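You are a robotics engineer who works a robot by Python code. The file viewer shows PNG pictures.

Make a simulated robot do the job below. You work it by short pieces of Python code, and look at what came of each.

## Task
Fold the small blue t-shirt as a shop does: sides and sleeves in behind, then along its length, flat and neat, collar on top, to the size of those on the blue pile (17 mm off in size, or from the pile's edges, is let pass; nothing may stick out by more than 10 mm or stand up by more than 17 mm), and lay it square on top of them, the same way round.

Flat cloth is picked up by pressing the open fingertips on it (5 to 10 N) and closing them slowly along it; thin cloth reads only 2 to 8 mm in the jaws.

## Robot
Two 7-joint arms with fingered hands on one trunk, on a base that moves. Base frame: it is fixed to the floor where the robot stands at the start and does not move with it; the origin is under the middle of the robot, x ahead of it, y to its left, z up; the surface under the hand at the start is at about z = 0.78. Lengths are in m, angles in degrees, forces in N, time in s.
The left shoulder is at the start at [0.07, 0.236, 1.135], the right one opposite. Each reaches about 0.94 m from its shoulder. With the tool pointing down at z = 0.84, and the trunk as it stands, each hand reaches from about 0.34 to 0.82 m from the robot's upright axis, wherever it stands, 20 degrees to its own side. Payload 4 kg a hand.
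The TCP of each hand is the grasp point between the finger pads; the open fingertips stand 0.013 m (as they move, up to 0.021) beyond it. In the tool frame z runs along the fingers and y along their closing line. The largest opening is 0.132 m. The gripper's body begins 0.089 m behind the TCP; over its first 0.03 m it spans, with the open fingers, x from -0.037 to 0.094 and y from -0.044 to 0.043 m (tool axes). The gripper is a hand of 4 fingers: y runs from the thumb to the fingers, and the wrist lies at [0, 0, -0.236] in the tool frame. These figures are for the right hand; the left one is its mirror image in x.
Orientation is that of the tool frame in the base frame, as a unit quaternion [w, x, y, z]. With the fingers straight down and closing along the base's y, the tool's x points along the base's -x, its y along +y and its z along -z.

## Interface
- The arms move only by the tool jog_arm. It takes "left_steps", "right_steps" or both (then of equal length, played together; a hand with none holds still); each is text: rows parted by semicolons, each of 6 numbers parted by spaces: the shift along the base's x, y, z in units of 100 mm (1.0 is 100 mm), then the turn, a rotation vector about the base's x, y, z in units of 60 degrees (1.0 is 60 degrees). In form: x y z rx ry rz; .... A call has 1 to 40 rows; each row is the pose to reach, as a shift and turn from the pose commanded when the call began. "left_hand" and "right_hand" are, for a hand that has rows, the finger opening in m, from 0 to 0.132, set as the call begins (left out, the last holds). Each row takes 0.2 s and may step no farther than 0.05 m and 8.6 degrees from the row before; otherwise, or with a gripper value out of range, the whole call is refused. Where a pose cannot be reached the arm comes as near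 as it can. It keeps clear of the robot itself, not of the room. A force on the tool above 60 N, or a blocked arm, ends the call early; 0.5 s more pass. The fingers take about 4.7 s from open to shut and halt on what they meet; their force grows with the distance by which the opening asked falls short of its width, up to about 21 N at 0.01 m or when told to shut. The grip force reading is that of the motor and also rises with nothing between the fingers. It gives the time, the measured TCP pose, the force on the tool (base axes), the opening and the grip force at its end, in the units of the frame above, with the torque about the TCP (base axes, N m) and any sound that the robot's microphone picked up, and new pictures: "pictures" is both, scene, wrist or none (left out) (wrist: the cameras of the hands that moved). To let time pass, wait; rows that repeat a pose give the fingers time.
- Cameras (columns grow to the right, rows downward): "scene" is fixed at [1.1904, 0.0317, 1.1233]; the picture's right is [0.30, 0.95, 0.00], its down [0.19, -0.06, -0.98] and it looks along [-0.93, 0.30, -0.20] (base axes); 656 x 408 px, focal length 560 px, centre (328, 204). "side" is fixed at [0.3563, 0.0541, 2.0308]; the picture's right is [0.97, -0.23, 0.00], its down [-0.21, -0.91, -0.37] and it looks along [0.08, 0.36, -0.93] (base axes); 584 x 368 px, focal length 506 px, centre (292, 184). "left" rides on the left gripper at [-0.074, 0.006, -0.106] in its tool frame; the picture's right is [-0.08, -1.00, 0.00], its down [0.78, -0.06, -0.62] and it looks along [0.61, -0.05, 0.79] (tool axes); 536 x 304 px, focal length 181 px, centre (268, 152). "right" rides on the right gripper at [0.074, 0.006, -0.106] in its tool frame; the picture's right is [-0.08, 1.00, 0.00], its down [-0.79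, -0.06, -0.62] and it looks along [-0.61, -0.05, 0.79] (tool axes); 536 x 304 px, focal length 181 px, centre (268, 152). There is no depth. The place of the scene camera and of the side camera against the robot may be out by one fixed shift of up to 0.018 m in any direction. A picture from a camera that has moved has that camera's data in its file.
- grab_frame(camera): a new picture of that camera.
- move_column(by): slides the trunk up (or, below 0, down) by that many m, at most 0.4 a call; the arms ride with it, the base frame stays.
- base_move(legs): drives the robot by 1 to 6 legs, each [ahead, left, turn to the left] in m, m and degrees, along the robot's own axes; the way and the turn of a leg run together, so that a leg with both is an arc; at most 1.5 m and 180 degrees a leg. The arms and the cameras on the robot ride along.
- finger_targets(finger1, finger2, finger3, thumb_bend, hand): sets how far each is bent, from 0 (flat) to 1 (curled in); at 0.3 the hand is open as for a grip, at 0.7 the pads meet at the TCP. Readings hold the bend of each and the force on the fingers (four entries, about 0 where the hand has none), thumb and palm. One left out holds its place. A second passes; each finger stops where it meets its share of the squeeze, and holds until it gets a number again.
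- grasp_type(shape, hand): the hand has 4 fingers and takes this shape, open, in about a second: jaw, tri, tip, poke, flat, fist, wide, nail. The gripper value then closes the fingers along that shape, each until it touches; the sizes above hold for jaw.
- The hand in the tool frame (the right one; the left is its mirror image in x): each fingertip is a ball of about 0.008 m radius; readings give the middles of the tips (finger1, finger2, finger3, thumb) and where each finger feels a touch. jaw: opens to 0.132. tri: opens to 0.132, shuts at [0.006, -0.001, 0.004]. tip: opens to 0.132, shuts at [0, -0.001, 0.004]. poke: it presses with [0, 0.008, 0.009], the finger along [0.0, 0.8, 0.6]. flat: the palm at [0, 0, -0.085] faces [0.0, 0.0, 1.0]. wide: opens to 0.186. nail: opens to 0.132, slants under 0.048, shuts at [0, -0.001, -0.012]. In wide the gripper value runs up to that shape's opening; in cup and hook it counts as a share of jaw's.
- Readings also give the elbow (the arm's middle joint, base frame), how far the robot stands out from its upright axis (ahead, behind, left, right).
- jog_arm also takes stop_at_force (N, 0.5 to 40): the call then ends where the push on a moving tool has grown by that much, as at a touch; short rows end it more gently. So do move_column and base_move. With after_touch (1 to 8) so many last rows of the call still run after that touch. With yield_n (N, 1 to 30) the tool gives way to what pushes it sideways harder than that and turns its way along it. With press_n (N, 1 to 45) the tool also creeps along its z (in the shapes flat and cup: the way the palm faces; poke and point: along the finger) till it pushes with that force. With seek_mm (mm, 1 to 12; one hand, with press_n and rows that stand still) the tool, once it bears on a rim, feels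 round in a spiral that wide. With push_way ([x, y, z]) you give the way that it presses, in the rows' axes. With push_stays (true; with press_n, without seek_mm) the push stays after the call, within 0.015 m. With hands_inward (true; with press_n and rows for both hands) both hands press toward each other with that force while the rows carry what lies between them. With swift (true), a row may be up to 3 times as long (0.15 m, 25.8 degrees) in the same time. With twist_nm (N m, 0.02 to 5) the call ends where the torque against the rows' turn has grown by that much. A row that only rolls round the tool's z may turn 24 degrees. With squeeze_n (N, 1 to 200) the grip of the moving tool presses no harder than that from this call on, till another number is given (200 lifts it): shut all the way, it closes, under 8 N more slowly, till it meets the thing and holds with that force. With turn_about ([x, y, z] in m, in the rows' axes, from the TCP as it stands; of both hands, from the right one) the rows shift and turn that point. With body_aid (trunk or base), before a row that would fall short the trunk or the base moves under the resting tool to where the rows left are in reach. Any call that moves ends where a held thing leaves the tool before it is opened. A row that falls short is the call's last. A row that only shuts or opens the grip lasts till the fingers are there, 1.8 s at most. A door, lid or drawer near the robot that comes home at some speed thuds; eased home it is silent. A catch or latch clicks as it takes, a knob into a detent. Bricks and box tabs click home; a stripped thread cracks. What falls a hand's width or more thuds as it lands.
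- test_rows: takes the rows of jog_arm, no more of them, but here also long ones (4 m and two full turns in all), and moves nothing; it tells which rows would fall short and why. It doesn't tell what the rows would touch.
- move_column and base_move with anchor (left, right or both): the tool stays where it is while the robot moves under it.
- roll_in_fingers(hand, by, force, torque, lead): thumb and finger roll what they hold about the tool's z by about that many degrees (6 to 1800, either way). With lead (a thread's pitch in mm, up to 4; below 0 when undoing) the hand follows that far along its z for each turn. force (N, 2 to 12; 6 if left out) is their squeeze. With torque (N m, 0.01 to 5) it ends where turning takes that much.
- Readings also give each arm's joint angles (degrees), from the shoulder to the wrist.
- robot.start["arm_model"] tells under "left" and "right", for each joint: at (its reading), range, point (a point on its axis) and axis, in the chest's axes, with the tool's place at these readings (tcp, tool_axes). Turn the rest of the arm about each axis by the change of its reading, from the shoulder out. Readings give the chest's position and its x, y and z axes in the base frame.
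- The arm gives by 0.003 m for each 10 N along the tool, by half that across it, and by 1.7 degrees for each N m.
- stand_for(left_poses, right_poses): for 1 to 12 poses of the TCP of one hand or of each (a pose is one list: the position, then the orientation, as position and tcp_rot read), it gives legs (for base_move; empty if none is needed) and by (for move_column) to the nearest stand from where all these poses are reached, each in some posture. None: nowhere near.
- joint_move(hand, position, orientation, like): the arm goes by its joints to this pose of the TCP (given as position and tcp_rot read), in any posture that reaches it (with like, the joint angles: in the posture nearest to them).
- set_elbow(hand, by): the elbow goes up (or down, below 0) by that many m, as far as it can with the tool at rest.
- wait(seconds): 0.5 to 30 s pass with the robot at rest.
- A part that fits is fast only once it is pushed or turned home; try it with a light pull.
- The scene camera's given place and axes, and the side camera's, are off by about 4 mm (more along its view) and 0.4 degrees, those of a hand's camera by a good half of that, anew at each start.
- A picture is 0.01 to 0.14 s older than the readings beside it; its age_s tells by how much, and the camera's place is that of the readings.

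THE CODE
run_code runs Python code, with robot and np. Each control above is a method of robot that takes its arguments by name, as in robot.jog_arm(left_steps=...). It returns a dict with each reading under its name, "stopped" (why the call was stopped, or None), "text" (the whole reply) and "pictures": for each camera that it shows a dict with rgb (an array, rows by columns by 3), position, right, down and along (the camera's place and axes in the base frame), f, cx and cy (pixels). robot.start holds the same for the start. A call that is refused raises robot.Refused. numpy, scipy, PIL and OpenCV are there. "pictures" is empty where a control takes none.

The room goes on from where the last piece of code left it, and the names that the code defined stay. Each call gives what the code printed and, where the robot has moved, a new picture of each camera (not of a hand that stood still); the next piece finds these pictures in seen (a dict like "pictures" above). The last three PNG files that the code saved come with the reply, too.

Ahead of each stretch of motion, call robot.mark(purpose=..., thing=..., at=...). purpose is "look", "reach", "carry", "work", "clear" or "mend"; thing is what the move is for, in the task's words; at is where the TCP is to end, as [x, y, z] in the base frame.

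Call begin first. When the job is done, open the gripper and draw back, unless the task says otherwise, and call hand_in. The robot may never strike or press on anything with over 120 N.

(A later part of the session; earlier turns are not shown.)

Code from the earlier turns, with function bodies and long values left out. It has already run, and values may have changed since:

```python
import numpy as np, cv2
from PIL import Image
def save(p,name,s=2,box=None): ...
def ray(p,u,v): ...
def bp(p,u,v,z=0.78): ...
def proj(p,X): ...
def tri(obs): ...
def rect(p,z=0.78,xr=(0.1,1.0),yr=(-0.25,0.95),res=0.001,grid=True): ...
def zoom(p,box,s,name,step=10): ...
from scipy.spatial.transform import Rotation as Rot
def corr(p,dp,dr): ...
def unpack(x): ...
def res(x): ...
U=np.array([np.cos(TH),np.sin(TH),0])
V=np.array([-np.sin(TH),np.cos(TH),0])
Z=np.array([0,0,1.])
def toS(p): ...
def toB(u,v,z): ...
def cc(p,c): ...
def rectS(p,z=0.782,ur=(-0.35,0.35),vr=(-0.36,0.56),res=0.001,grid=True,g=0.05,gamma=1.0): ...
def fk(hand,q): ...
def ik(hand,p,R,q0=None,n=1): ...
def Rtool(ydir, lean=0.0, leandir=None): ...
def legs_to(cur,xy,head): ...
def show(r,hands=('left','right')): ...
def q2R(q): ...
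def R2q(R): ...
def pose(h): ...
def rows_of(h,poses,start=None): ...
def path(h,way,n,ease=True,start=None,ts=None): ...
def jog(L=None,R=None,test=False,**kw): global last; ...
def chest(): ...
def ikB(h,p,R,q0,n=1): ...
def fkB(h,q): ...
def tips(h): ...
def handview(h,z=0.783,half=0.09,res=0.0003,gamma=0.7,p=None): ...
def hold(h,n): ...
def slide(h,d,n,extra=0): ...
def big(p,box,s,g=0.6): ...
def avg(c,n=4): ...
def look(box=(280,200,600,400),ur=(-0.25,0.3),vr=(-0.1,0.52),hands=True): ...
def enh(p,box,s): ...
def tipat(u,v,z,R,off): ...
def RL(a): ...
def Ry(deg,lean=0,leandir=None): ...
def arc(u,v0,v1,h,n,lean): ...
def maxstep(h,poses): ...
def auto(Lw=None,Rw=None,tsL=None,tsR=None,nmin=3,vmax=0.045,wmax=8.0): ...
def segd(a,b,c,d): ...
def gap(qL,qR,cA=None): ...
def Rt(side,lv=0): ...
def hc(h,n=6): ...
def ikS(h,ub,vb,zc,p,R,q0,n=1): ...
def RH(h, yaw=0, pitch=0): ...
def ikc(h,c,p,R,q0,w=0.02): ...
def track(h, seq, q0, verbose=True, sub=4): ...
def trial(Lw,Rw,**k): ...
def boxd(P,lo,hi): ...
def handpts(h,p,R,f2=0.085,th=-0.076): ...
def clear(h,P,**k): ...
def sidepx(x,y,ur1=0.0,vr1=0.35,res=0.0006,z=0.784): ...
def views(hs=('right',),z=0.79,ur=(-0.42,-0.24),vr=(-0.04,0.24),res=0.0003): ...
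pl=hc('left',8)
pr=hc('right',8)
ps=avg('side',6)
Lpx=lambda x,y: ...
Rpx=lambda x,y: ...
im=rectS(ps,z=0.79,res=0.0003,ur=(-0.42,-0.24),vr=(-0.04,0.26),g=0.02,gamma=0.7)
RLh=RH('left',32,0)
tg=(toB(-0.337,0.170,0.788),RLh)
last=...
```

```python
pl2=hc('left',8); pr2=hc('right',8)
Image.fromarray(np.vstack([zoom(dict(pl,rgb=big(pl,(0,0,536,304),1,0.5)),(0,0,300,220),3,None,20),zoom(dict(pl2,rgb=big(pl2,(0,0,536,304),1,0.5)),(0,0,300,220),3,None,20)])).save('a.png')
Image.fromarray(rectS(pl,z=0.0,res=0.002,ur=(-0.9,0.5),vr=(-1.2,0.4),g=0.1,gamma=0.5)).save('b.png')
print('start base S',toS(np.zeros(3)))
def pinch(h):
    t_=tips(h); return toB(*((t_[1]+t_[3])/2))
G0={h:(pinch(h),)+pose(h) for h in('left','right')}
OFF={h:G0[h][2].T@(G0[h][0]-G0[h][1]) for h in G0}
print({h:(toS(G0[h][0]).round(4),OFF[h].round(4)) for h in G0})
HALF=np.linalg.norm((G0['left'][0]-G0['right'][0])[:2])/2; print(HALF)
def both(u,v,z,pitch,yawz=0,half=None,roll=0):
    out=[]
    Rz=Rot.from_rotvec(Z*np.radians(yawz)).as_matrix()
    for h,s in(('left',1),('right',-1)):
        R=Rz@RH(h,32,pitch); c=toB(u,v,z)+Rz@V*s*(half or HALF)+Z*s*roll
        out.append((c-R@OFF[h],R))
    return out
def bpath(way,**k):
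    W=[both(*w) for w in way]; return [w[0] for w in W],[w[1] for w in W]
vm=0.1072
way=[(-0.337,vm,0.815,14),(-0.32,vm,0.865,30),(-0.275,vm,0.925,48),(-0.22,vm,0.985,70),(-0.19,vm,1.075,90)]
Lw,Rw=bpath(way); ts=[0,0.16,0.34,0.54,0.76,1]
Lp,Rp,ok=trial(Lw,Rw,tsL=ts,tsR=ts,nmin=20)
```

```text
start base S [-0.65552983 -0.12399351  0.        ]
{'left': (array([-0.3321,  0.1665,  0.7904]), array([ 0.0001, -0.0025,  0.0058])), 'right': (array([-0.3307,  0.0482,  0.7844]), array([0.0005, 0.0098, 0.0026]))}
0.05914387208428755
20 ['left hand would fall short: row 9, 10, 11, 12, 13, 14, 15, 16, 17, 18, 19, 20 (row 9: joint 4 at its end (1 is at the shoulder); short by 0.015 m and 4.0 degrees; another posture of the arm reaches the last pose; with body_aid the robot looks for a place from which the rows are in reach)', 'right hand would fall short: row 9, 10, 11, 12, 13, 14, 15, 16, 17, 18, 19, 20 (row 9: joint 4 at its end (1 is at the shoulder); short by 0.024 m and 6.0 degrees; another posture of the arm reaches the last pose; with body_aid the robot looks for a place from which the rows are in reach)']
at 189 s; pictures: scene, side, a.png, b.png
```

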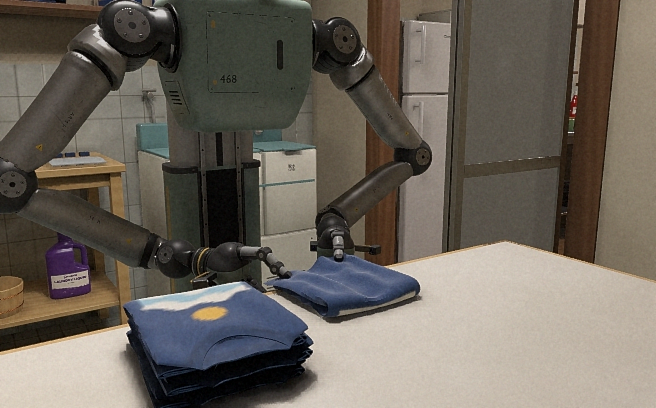

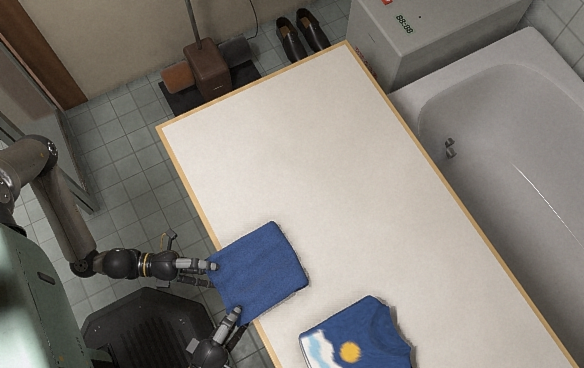

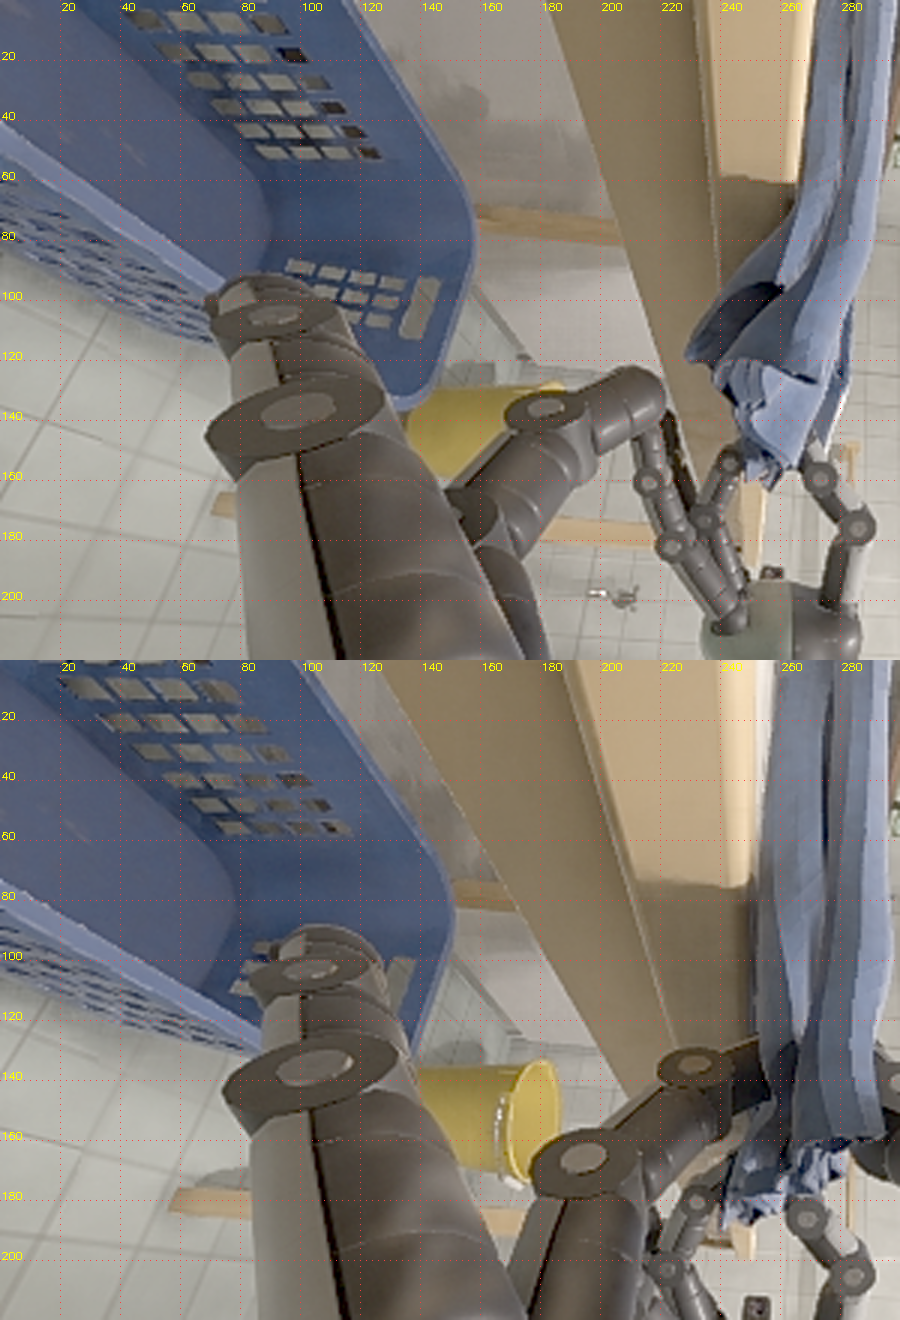

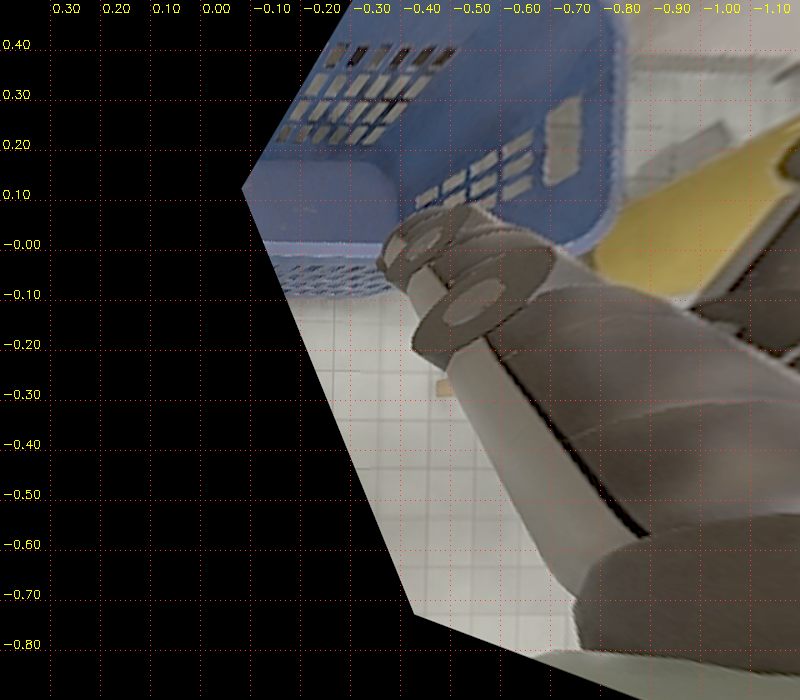

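```python
opts={
'A':([(-0.335,vm,0.802,18),(-0.312,vm,0.838,42),(-0.275,vm,0.885,60),(-0.225,vm,0.955,76),(-0.19,vm,1.075,90)],[0,0.15,0.36,0.54,0.74,1]),
'B':([(-0.333,vm,0.80,18),(-0.305,vm,0.83,40),(-0.26,vm,0.885,55),(-0.21,vm,0.955,70),(-0.18,vm,1.075,90)],[0,0.15,0.36,0.54,0.74,1]),
'C':([(-0.335,vm,0.80,22),(-0.315,vm,0.825,50),(-0.28,vm,0.875,70),(-0.225,vm,0.955,84),(-0.19,vm,1.075,90)],[0,0.17,0.4,0.58,0.77,1]),
}
for k,(way,ts) in opts.items():
    Lw,Rw=bpath(way); print(k,end=' ')
    Lp,Rp,ok=trial(Lw,Rw,tsL=ts,tsR=ts,nmin=22)
    qL=np.array(last['left_joint angles']);qR=np.array(last['right_joint angles']);c=chest()[0]
    for a,b in list(zip(Lp,Rp)):
        qL,e1,_=ikc('left',c,*a,qL); qR,e2,_=ikc('right',c,*b,qR)
        if k=='A': print('   ',qL.round(0),round(e1,1),qR.round(0),round(e2,1))
```

```text
A 22 ['every row is in reach']
    [  13.   45. -100.  111.   64.    3. -154.] 0.0 [  17.   48. -105.  113.   66.    2. -151.] 0.0
    [  13.   46. -100.  115.   62.   -1. -154.] 0.0 [  18.   50. -104.  117.   64.   -2. -151.] 0.0
    [  14.   48.  -99.  119.   60.   -6. -153.] 0.0 [  19.   52. -104.  121.   61.   -6. -150.] 0.0
    [  15.   49.  -99.  123.   57.  -11. -151.] 0.0 [  20.   54. -104.  125.   59.  -12. -149.] 0.0
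    [  17.   51.  -99.  127.   54.  -18. -149.] 0.0 [  22.   56. -103.  129.   55.  -18. -146.] 0.0
    [  19.   53.  -98.  131.   50.  -25. -145.] 0.0 [  25.   58. -102.  133.   50.  -25. -141.] 0.0
    [  23.   55.  -96.  135.   43.  -33. -137.] 0.0 [  30.   60. -101.  136.   42.  -32. -132.] 0.0
    [  29.   58.  -94.  138.   31.  -41. -124.] 0.0 [  37.   63.  -99.  139.   28.  -39. -117.] 0.0
    [  38.   60.  -92.  139.   11.  -47. -102.] 0.0 [ 46.  65. -96. 140.   8. -43. -96.] 0.0
    [ 49.  60. -89. 140. -14. -47. -74.] 0.0 [ 56.  64. -93. 140. -15. -42. -71.] 0.0
    [ 60.  58. -86. 139. -35. -41. -51.] 0.0 [ 65.  62. -90. 138. -33. -36. -52.] 0.0
    [ 67.  55. -84. 136. -47. -32. -37.] 0.0 [ 72.  59. -88. 135. -44. -27. -40.] 0.0
    [ 73.  53. -82. 133. -53. -23. -30.] 0.0 [ 77.  57. -86. 132. -50. -19. -33.] 0.0
    [ 77.  51. -80. 129. -58. -14. -26.] 0.0 [ 81.  55. -84. 127. -55. -10. -29.] 0.0
    [ 81.  49. -79. 124. -62.  -6. -23.] 0.0 [ 84.  52. -83. 122. -59.  -3. -26.] 0.0
    [ 84.  48. -78. 120. -65.  -0. -21.] 0.0 [ 87.  50. -82. 119. -62.   3. -24.] 0.0
    [ 87.  46. -77. 117. -67.   5. -20.] 0.0 [ 90.  49. -81. 115. -65.   8. -23.] 0.0
    [ 90.  45. -77. 113. -69.  10. -19.] 0.0 [ 93.  47. -81. 111. -67.  13. -23.] 0.0
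    [ 93.  43. -77. 110. -71.  14. -19.] 0.0 [ 95.  45. -81. 108. -69.  17. -22.] 0.0
    [ 95.  42. -78. 107. -72.  18. -19.] 0.0 [ 98.  44. -82. 105. -71.  21. -22.] 0.0
    [ 98.  41. -79. 105. -73.  22. -19.] 0.0 [100.  43. -83. 102. -72.  24. -22.] 0.0
    [100.  40. -80. 102. -74.  25. -19.] 0.0 [102.  42. -84. 100. -73.  27. -22.] 0.0
B 22 ['every row is in reach']
C 22 ['every row is in reach']
at 189 s; pictures: scene, side
```

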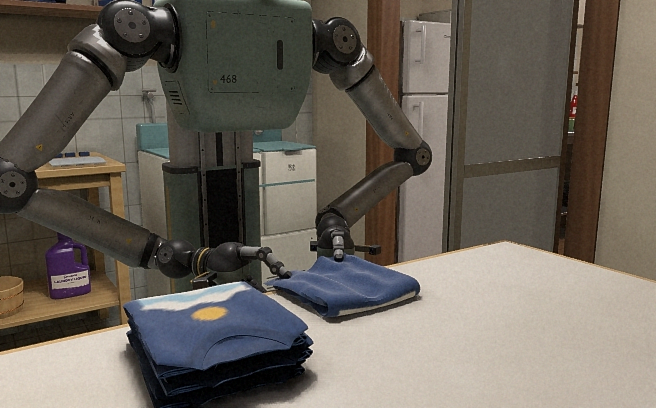

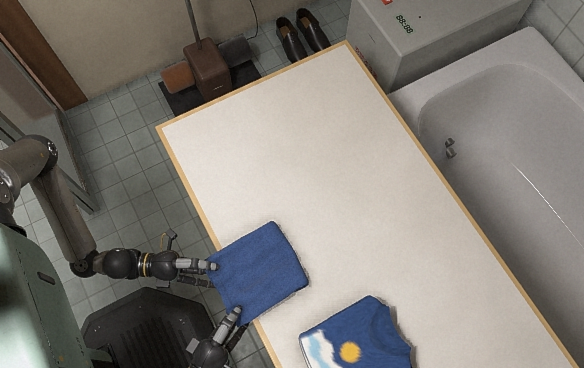

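```python
way,ts=opts['A']; ts=[0,0.14,0.36,0.56,0.76,1]
Lw,Rw=bpath(way)
Lp,Rp,ok=trial(Lw,Rw,tsL=ts,tsR=ts,nmin=28)
def tipclear(h,P):
    ft=np.array(last[h+'_fingertips'])[[0,2]]; s=1 if h=='right' else -1
    ft=np.vstack([ft,[[s*0.10,0.006,-0.106]]]); T=[];Pl=[]
    for p,R in P:
        X=np.array([toS(p+R@f) for f in ft])
        T.append(boxd(X,np.array([-0.312,-0.52,0.748]),np.array([0.307,0.6,0.782])).min()-0.012)
        Pl.append(boxd(X,np.array([-0.242,-0.262,0.78]),np.array([-0.015,-0.076,0.84])).min()-0.012)
    return np.round(T,3),round(min(Pl),3)
cL,cR=tipclear('left',Lp),tipclear('right',Rp); print(cL,cR)
if ok and min(cL[0].min(),cR[0].min())>0.004:
    robot.mark(purpose='carry',thing='small blue t-shirt',at=list(Rw[-1][0]))
    jog(Lp,Rp)
    Image.fromarray(big(avg('scene'),(150,60,480,380),3,0.7)).save('s.png')
    Image.fromarray(np.vstack([big(hc('left'),(0,0,536,304),2,0.55),big(hc('right'),(0,0,536,304),2,0.55)])).save('z1.png')
```

```text
28 ['every row is in reach']
(array([0.051, 0.052, 0.053, 0.055, 0.056, 0.057, 0.057, 0.057, 0.056, 0.056, 0.056, 0.054, 0.052, 0.053, 0.059, 0.068, 0.081, 0.098, 0.118, 0.139, 0.159, 0.179, 0.199, 0.219, 0.237, 0.253, 0.268,
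       0.281]), np.float64(0.254)) (array([0.02 , 0.02 , 0.02 , 0.021, 0.023, 0.025, 0.027, 0.027, 0.027, 0.026, 0.025, 0.023, 0.025, 0.032, 0.044, 0.058, 0.075, 0.094, 0.114, 0.134, 0.153, 0.172, 0.191, 0.209, 0.226, 0.242, 0.256,
       0.268]), np.float64(0.079))
t 194.7 stopped None base [-0.1237, 0.2191, 15.3] chest [-0.1194, 0.2209, 1.2123]
left S [-0.1926  0.1693  1.08  ] F [2.5, -1.7, 2.3] w 0.0 gf 6.7 ff [0.0, 0.0, 0.1, 0.0, 0.0, 0.1] q [102.2, 41.2, -81.7, 104.8, -71.8, 24.7, -16.3]
right S [-0.1796  0.0472  1.0771] F [-0.3, 0.4, -0.4] w 0.0065 gf 7.0 ff [0.0, 0.0, 0.0, 0.0, 0.0, 0.0] q [103.2, 42.4, -84.0, 101.7, -72.1, 26.8, -21.2]
at 196 s; pictures: scene, right, left, side, s.png, z1.png
```

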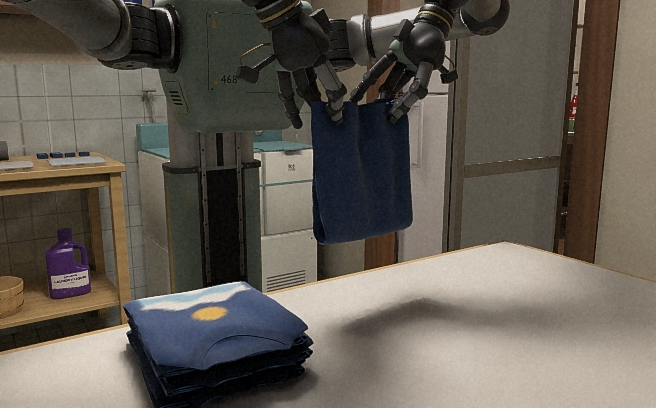

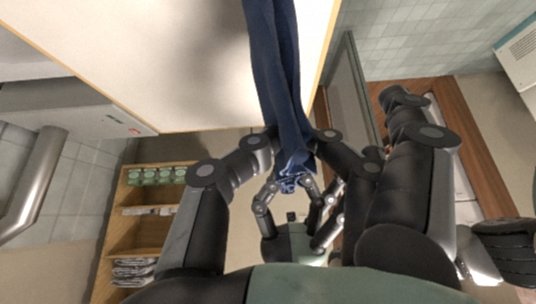

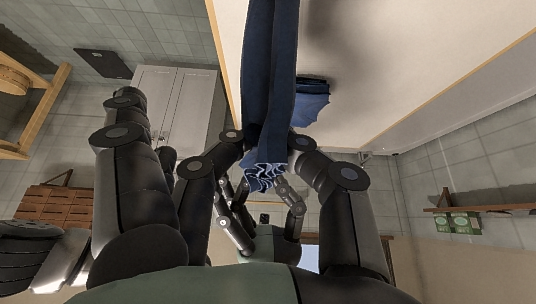

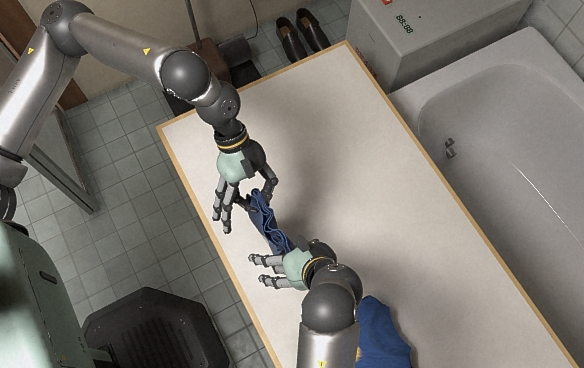

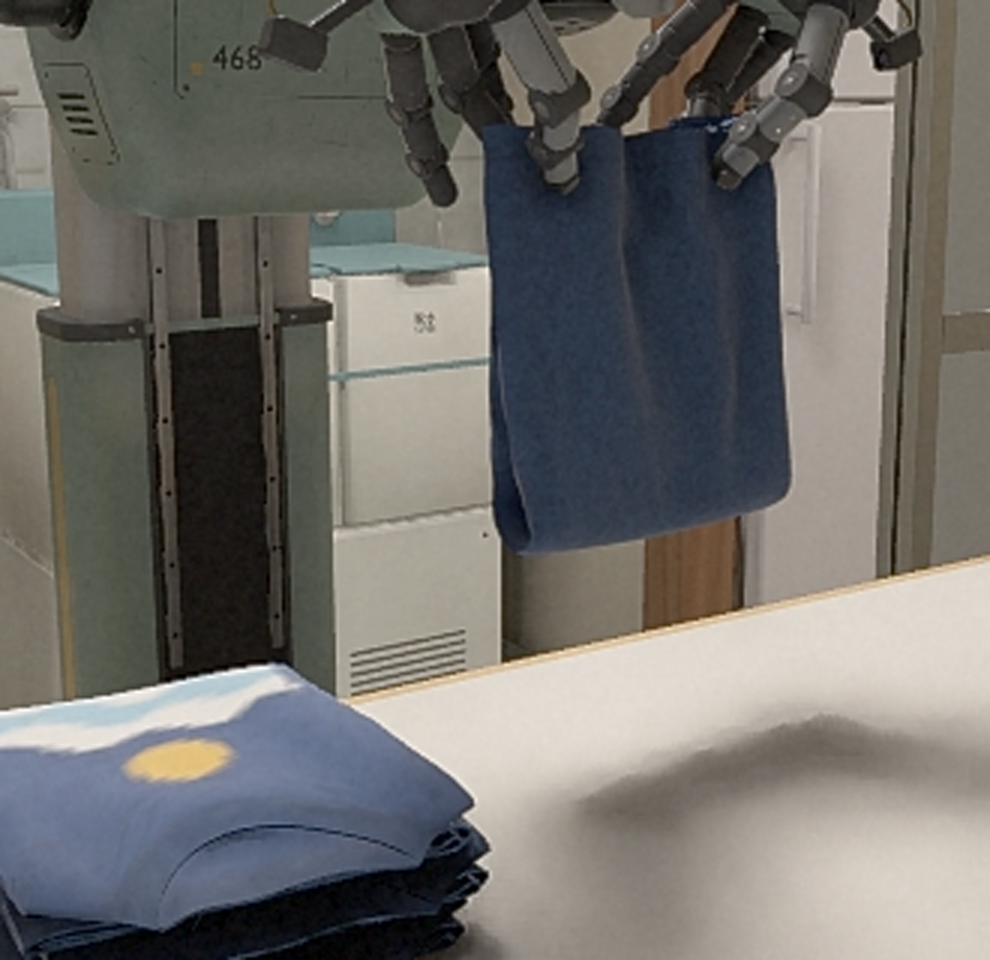

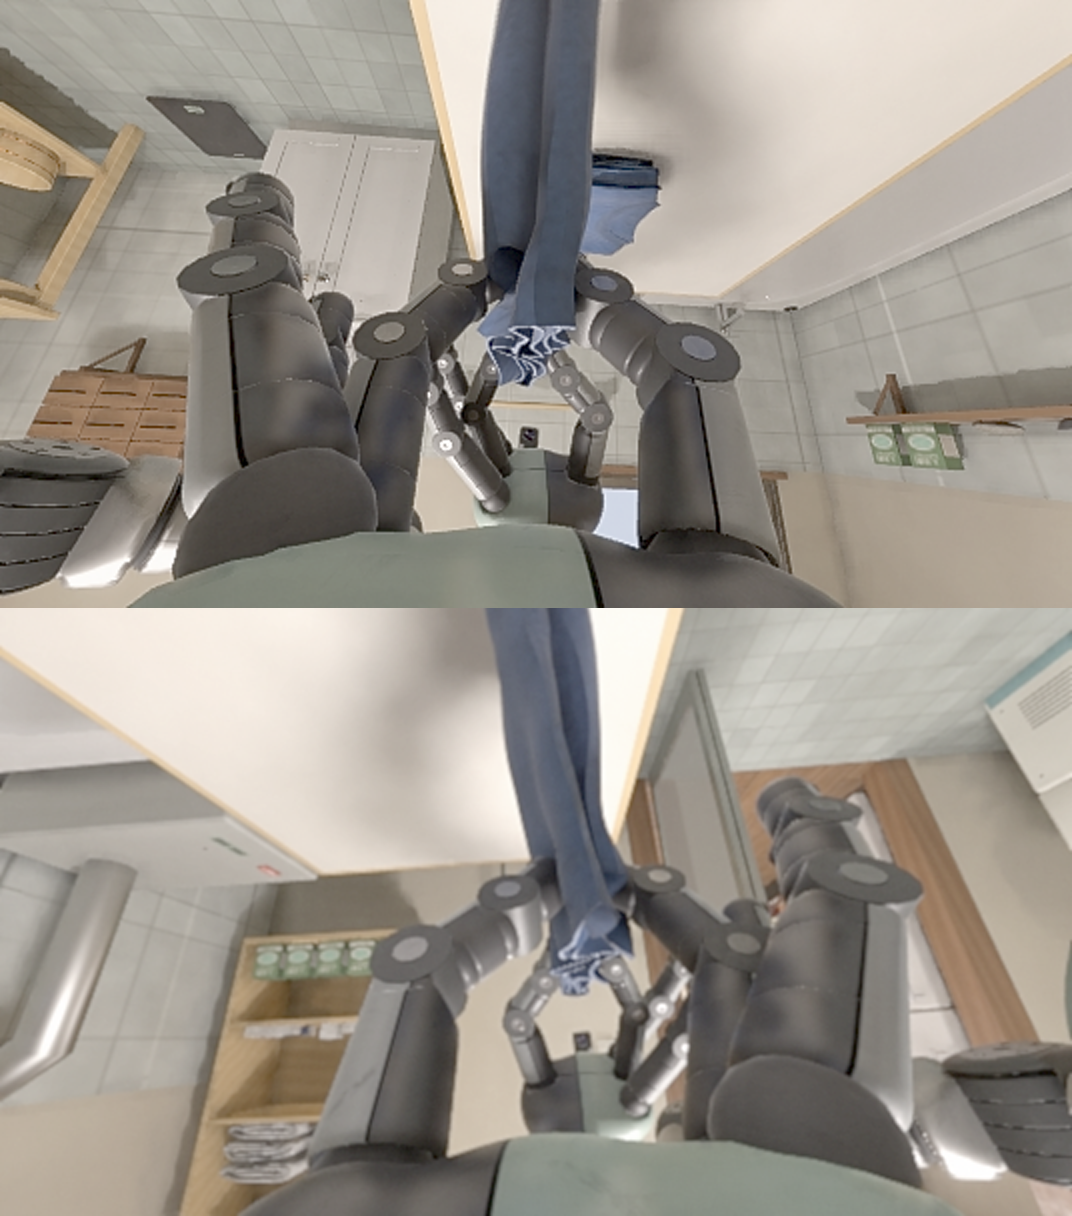

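```python
pl=hc('left',8); pc=avg('scene',6); ps=avg('side',6)
for nm,(x,y) in {'cab L':(137,65),'cab R':(217,70),'mat1':(73,49),'mat2':(133,79),'shelf':(68,64)}.items(): print(nm,toS(bp(pl,x,y,0.0)).round(2))
print('table right corners',toS(bp(pl,238,130,0.78)).round(3),toS(bp(pl,361,148,0.78)).round(3))
def onu(p,x,y,u):
    o,d=ray(p,x,y); return toS(o+d*((u-toS(o)[0])/(d@U)))
for nm,(x,y) in {'bottom R':(523,554),'bottom L':(780,503),'top R':(484,127),'top L':(772,125),'edge R low':(530,530),'edge L low':(791,480)}.items():
    print(nm,onu(pc,150+x/3,60+y/3,-0.187).round(4))
qL=last['left_joint angles']
for ub in (-0.62,-0.58,-0.54):
    print(ub)
    seq=[(ub,0,1.212,ub+0.525,0.062,1.08,32,90),(ub,0,1.212,-0.21,0.062,1.04,32,90),(ub,0,1.212,-0.15,0.062,0.99,32,110),(ub,0,1.212,-0.08,0.062,0.91,32,130),(ub,0,1.212,-0.05,0.062,0.86,32,140),(ub,0,1.212,-0.02,0.062,0.89,32,140)]
    print(track('left',seq,qL)[:2])
Image.fromarray(rectS(ps,z=0.25,res=0.0015,ur=(-1.0,-0.2),vr=(-0.3,0.6),g=0.1,gamma=0.6)).save('b.png')
```

```text
cab L [-1.23 -0.94  0.  ]
cab R [-0.58 -0.92  0.  ]
mat1 [-1.64 -0.84  0.  ]
mat2 [-1.37 -1.12  0.  ]
shelf [-1.82 -1.    0.  ]
table right corners [-0.293 -0.428  0.78 ] [ 0.323 -0.54   0.78 ]
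bottom R [-0.187   0.0373  0.8857]
bottom L [-0.187   0.2087  0.888 ]
top R [-0.187   0.0162  1.0975]
top L [-0.187   0.1954  1.0957]
edge R low [-0.187   0.0416  0.8975]
edge L low [-0.187   0.2164  0.9001]
-0.62
   [-0.62  1.21 -0.09  1.08 32.   90.  ] [103.  42. -84. 103. -72.  26. -19.] 0.0 el [0.34 0.44 0.07] wr [0.49 0.21 0.13]
   [-0.62  1.21 -0.21  1.04 32.   90.  ] [100.  53. -82. 130. -65.  19.  -3.] 0.0 el [0.3  0.49 0.05] wr [0.38 0.23 0.09]
   [ -0.62   1.21  -0.15   0.99  32.   110.  ] [ 97.  41. -93. 101. -68.  36. -16.] 0.0 el [0.35 0.44 0.03] wr [0.51 0.21 0.04]
   [ -0.62   1.21  -0.08   0.91  32.   130.  ] [  96.   14. -126.   56.  -64.   73.  -32.] 0.0 el [0.41 0.29 0.02] wr [ 0.64  0.16 -0.08]
   [ -0.62   1.21  -0.05   0.86  32.   140.  ] [  85.    3. -145.   30.  -25.   99.   -2.] 0.0 el [ 0.41  0.23 -0.05] wr [ 0.66  0.18 -0.17]
   [ -0.62   1.21  -0.02   0.89  32.   140.  ] [  78.   -0. -141.   10.   -0.  111.   23.] 1.8 el [ 0.4   0.21 -0.09] wr [ 0.67  0.2  -0.17]
(np.float64(1.7656076434403896), np.float64(18.680780913572036))
-0.58
   [-0.58  1.21 -0.05  1.08 32.   90.  ] [103.  42. -84. 103. -72.  26. -19.] 0.0 el [0.34 0.44 0.07] wr [0.49 0.21 0.13]
   [-0.58  1.21 -0.21  1.04 32.   90.  ] [100.  55. -81. 138. -64.  18.   3.] 0.0 el [0.29 0.5  0.05] wr [0.34 0.23 0.09]
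   [ -0.58   1.21  -0.15   0.99  32.   110.  ] [ 95.  45. -90. 111. -66.  33. -10.] 0.0 el [0.33 0.46 0.03] wr [0.48 0.22 0.04]
   [ -0.58   1.21  -0.08   0.91  32.   130.  ] [  94.   23. -113.   70.  -69.   60.  -29.] 0.0 el [0.4  0.34 0.01] wr [ 0.61  0.18 -0.07]
   [ -0.58   1.21  -0.05   0.86  32.   140.  ] [  89.    5. -140.   43.  -52.   91.  -26.] 0.0 el [ 0.41  0.25 -0.03] wr [ 0.65  0.16 -0.16]
   [ -0.58   1.21  -0.02   0.89  32.   140.  ] [  90.    3. -145.   37.  -41.   98.  -16.] 0.0 el [ 0.41  0.23 -0.02] wr [ 0.66  0.16 -0.13]
(np.float64(0.00968762803343264), np.float64(12.384315892802164))
-0.54
   [-0.54  1.21 -0.02  1.08 32.   90.  ] [103.  42. -84. 103. -72.  26. -19.] 0.0 el [0.34 0.44 0.07] wr [0.49 0.21 0.13]
   [-0.54  1.21 -0.21  1.04 32.   90.  ] [ 78.  49. -51. 142. -82.  19.   7.] 11.9 el [ 0.31  0.48 -0.03] wr [0.32 0.23 0.09]
   [ -0.54   1.21  -0.15   0.99  32.   110.  ] [ 79.  47. -69. 119. -78.  27.  -7.] 0.0 el [ 0.32  0.47 -0.04] wr [0.44 0.22 0.04]
   [ -0.54   1.21  -0.08   0.91  32.   130.  ] [ 85.  31. -95.  79. -79.  46. -28.] 0.0 el [ 0.38  0.38 -0.03] wr [ 0.58  0.19 -0.07]
   [ -0.54   1.21  -0.05   0.86  32.   140.  ] [  89.   12. -126.   54.  -69.   76.  -36.] 0.0 el [ 0.41  0.28 -0.02] wr [ 0.63  0.16 -0.15]
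   [ -0.54   1.21  -0.02   0.89  32.   140.  ] [  93.    8. -136.   49.  -61.   88.  -31.] 0.0 el [ 0.41  0.26 -0.  ] wr [ 0.64  0.15 -0.13]
(np.float64(11.947812487543562), np.float64(28.364726772725852))
at 197 s; pictures: b.png
```

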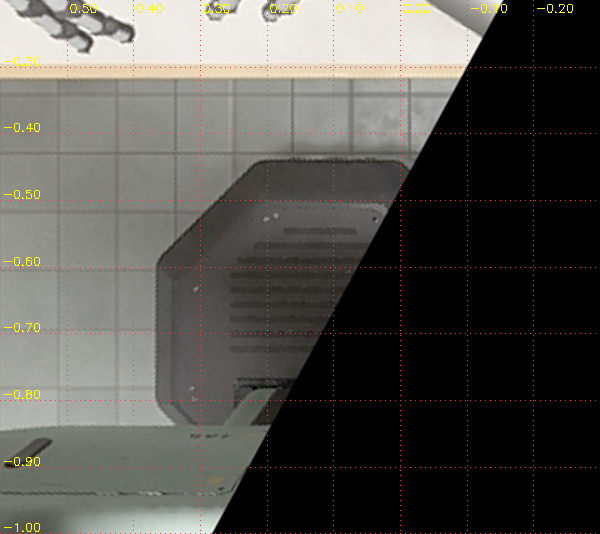

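```python
robot.mark(purpose='carry',thing='small blue t-shirt',at=list(toB(-0.054,-0.227,0.86)))
legs=legs_to(last['robot x, y, heading'],toB(-0.595,-0.156,0),15.7); print(legs)
last=robot.base_move(legs=legs); show(last)
print(toS(np.r_[last['robot x, y, heading'][:2],0]),[toS(pinch(h)).round(4) for h in('left','right')])
ps=avg('side',6); pc=avg('scene',6)
Image.fromarray(big(pc,(20,40,350,408),3,0.7)).save('s.png')
Image.fromarray(rectS(ps,z=0.836,res=0.0005,ur=(-0.32,0.08),vr=(-0.34,0.0),g=0.02,gamma=0.7)).save('r1.png')
Image.fromarray(np.vstack([big(hc('left'),(0,0,536,304),2,0.55),big(hc('right'),(0,0,536,304),2,0.55)])).save('z1.png')
```

```text
[[0.12129058823831641, -0.2759843846830596, 0.3999999999999986]]
t 199.2 stopped None base [0.0706, -0.0149, 16.1] chest [0.0709, -0.0148, 1.2127]
left S [-0.0724 -0.0982  1.0804] F [2.3, -1.5, 2.3] w 0.0 gf 7.5 ff [0.1, 0.0, 0.1, 0.1, 0.1, 0.0] q [102.0, 41.5, -81.9, 104.3, -71.8, 25.2, -17.0]
right S [-0.0572 -0.2202  1.0775] F [0.3, -0.1, -0.1] w 0.0065 gf 7.0 ff [0.1, 0.0, 0.0, 0.0, 0.1, 0.1] q [103.2, 41.8, -84.2, 101.2, -72.1, 26.7, -21.2]
[-0.59159574 -0.15744201  0.        ] [array([-0.0703, -0.1013,  1.0756]), array([-0.0694, -0.2183,  1.0746])]
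at 201 s; pictures: scene, right, left, side, s.png, r1.png, z1.png
```

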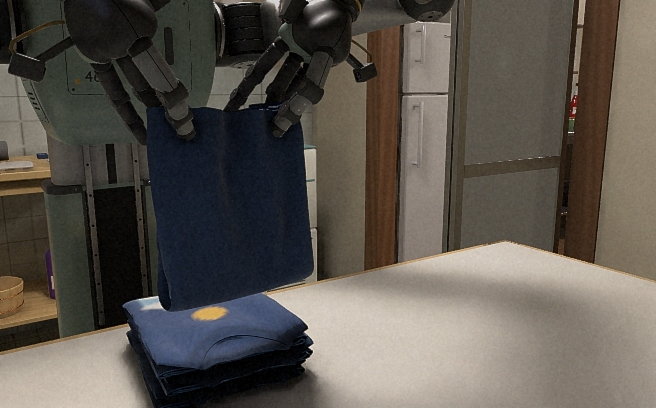

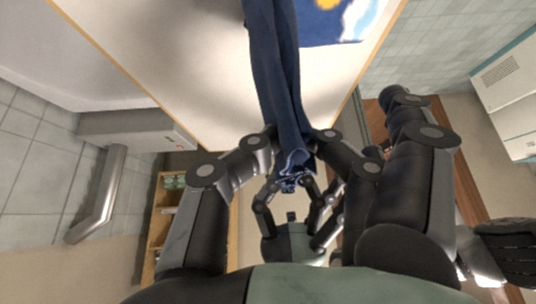

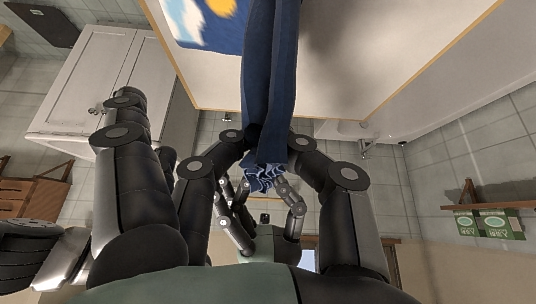

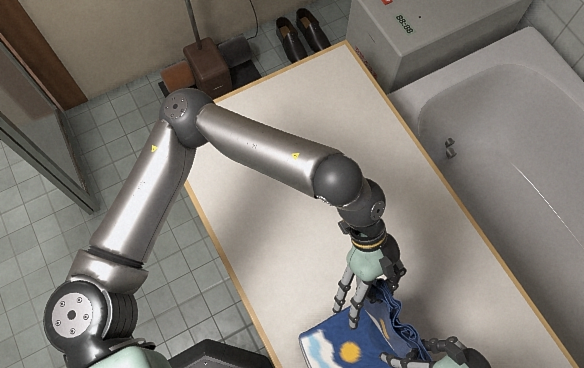

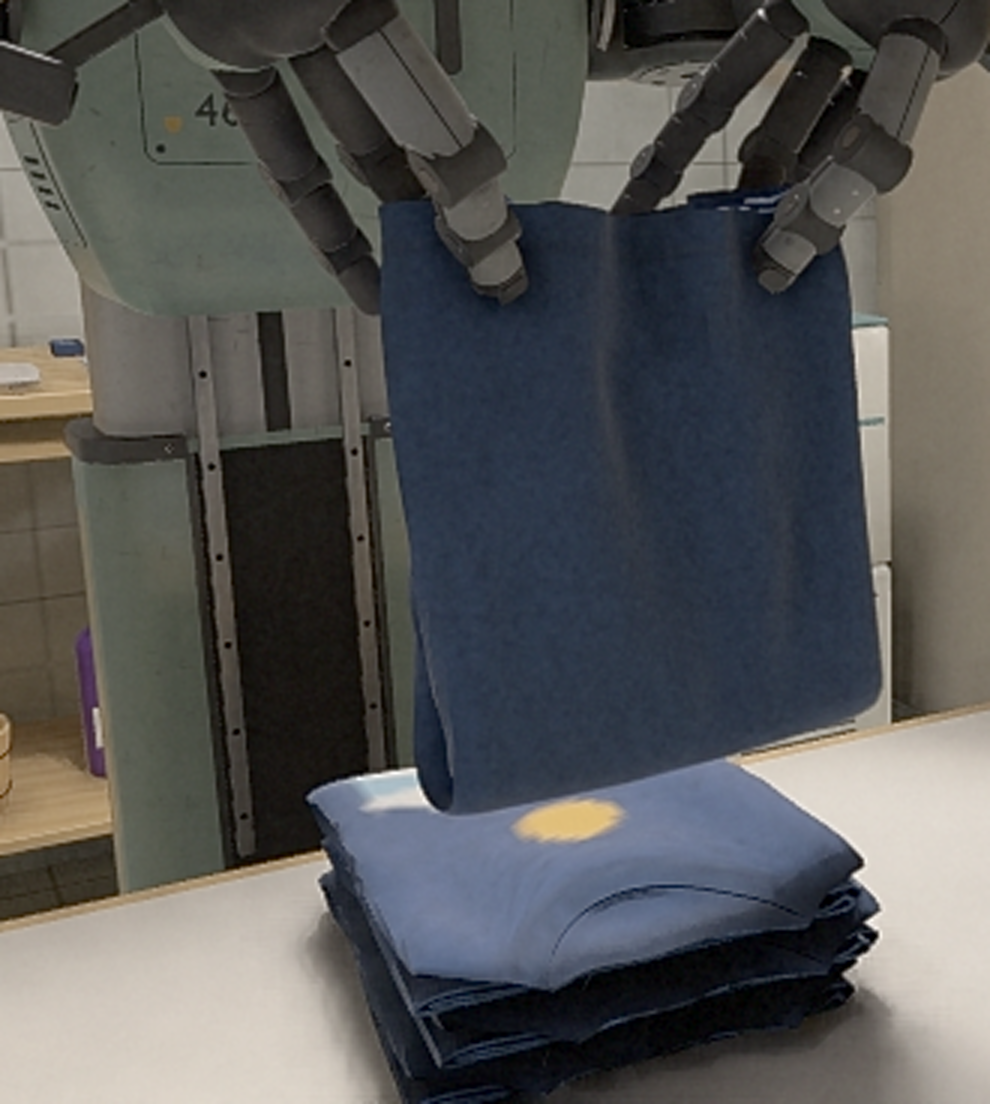

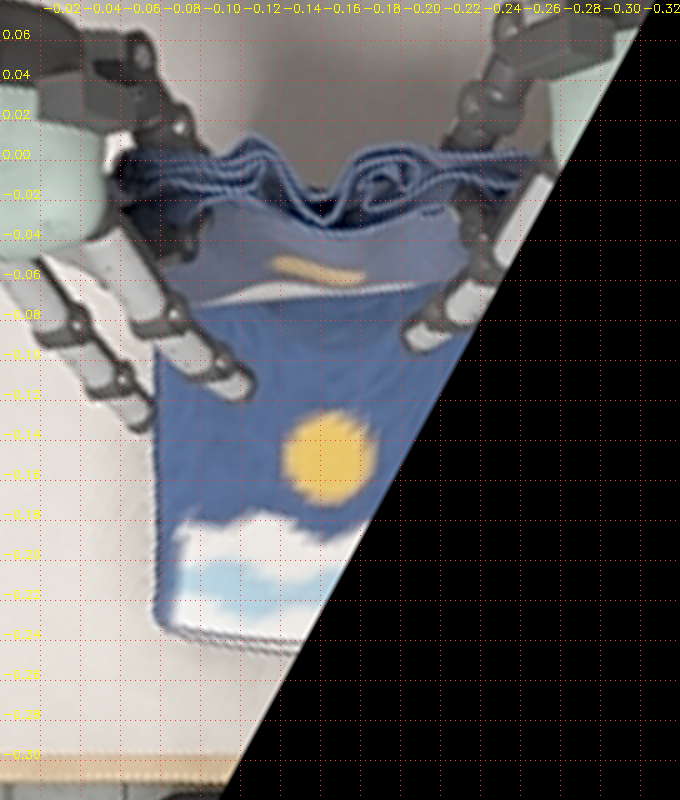

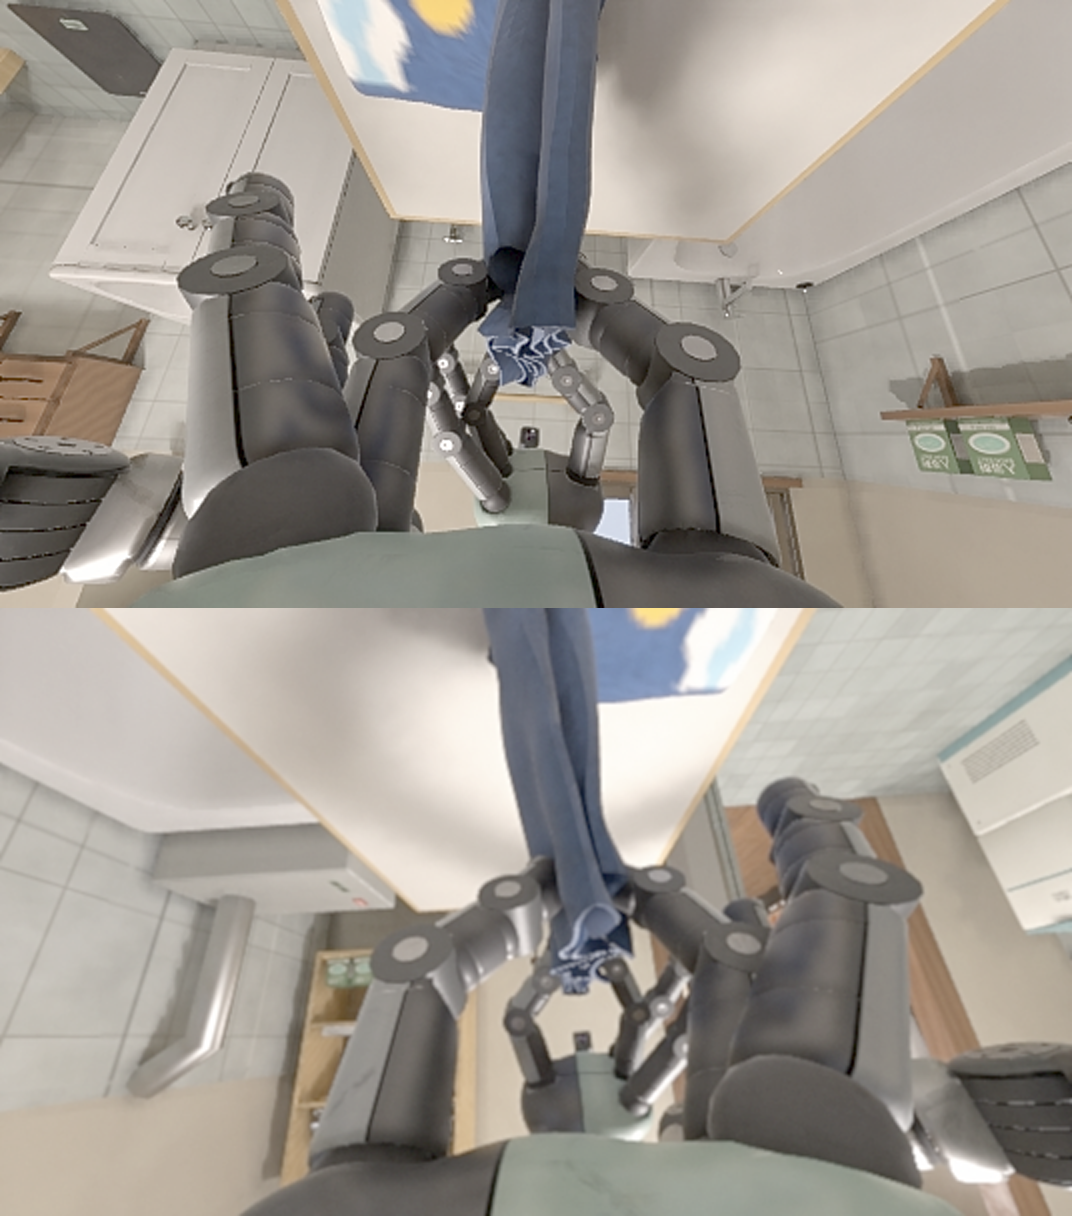

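```python
S3=lambda x,y:(20+x/3,40+y/3)
for nm,(x,y),u in [('top R',(381,204),-0.066),('mid R',(395,480),-0.069),('low R outer',(415,760),-0.072),('low R hem side',(455,775),-0.052),('bottom R',(440,812),-0.060),('top L',(846,255),-0.069),('mid L',(866,480),-0.068),('low L',(882,690),-0.068),('bottom L',(872,712),-0.072),('thumb R',(503,283),-0.059),('thumb L',(778,272),-0.060)]:
    print(nm,onu(pc,*S3(x,y),u).round(4))
print(tips('right')[3].round(4),tips('left')[3].round(4))
for nm,(x,y),z in [('pile shoulder R',(412,976),0.832),('neck R',(552,990),0.832),('neck L',(800,915),0.832),('shoulder L',(863,863),0.832),('bottom R',(306,797),0.830),('bottom L',(735,762),0.834)]:
    print(nm,toS(bp(pc,*S3(x,y),z)).round(4))
print('scene cam',toS(pc['position']).round(3))
```

```text
top R [-0.066  -0.2487  1.0986]
mid R [-0.069  -0.2493  1.0062]
low R outer [-0.072  -0.2481  0.9047]
low R hem side [-0.052  -0.2404  0.9039]
bottom R [-0.06   -0.244   0.8884]
top L [-0.069  -0.0703  1.0752]
mid L [-0.068  -0.0627  0.9854]
low L [-0.068  -0.0558  0.896 ]
bottom L [-0.072  -0.0583  0.8857]
thumb R [-0.059  -0.2116  1.0716]
thumb L [-0.06   -0.1053  1.0707]
[-0.0602 -0.2186  1.076 ] [-0.0605 -0.1004  1.0763]
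pile shoulder R [-0.0559 -0.2587  0.832 ]
neck R [-0.0191 -0.2215  0.832 ]
neck L [-0.0218 -0.122   0.832 ]
shoulder L [-0.0485 -0.0777  0.832 ]
bottom R [-0.2521 -0.2467  0.83  ]
bottom L [-0.1742 -0.0708  0.834 ]
scene cam [ 0.496 -0.409  1.118]
at 201 s; pictures: none, as the robot has not moved
```

```python
VP=-0.170
full=[(-0.19,VP,1.058,93,-3),(-0.236,VP,1.035,94,-4.5),(-0.228,VP,1.018,95,-4.5),(-0.175,VP,1.003,102,-3),(-0.115,VP,0.958,115,-1.5),(-0.075,VP,0.902,128,-1),(-0.058,VP,0.866,135,-1),(-0.01,VP,0.89,135,-1)]
Lw,Rw=bpath(full); Lp,Rp,ok=trial(Lw,Rw,nmin=38)
if ok:
    Lw,Rw=bpath(full[:2]); Lp,Rp=auto(Lw,Rw,tsL=[0,0.6,1],tsR=[0,0.6,1],nmin=11)
    jog(Lp,Rp)
    def v3():
        global ps,pc,pl,pr
        ps=avg('side',6); pc=avg('scene',6); pl=hc('left',6); pr=hc('right',6)
        Image.fromarray(big(pc,(60,90,360,408),3,0.7)).save('s.png')
        Image.fromarray(rectS(ps,z=0.845,res=0.0005,ur=(-0.32,0.08),vr=(-0.34,0.0),g=0.02,gamma=0.7)).save('r1.png')
        Image.fromarray(np.vstack([big(pl['rgb'] if 0 else pl,(0,0,536,304),2,0.55),big(pr,(0,0,536,304),2,0.55)])).save('z1.png')
        print([toS(pinch(h)).round(4) for h in('left','right')])
    v3()
```

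```text
38 ['every row is in reach']
t 203.7 stopped None base [0.0707, -0.0148, 16.1] chest [0.07, -0.0144, 1.2131]
left S [-0.2335 -0.107   1.0396] F [1.9, -1.2, 2.8] w 0.0 gf 6.8 ff [0.1, 0.1, 0.0, 0.0, 0.0, 0.1] q [96.1, 50.2, -76.7, 134.6, -66.7, 22.5, 0.5]
right S [-0.2316 -0.2296  1.0366] F [-0.1, 0.1, -0.3] w 0.0065 gf 7.1 ff [0.0, 0.1, 0.0, 0.1, 0.0, 0.0] q [97.3, 57.8, -77.1, 139.9, -65.8, 19.8, 8.2]
[array([-0.2328, -0.1107,  1.0342]), array([-0.2437, -0.2267,  1.0346])]
at 204 s; pictures: scene, right, left, side, s.png, r1.png, z1.png
```

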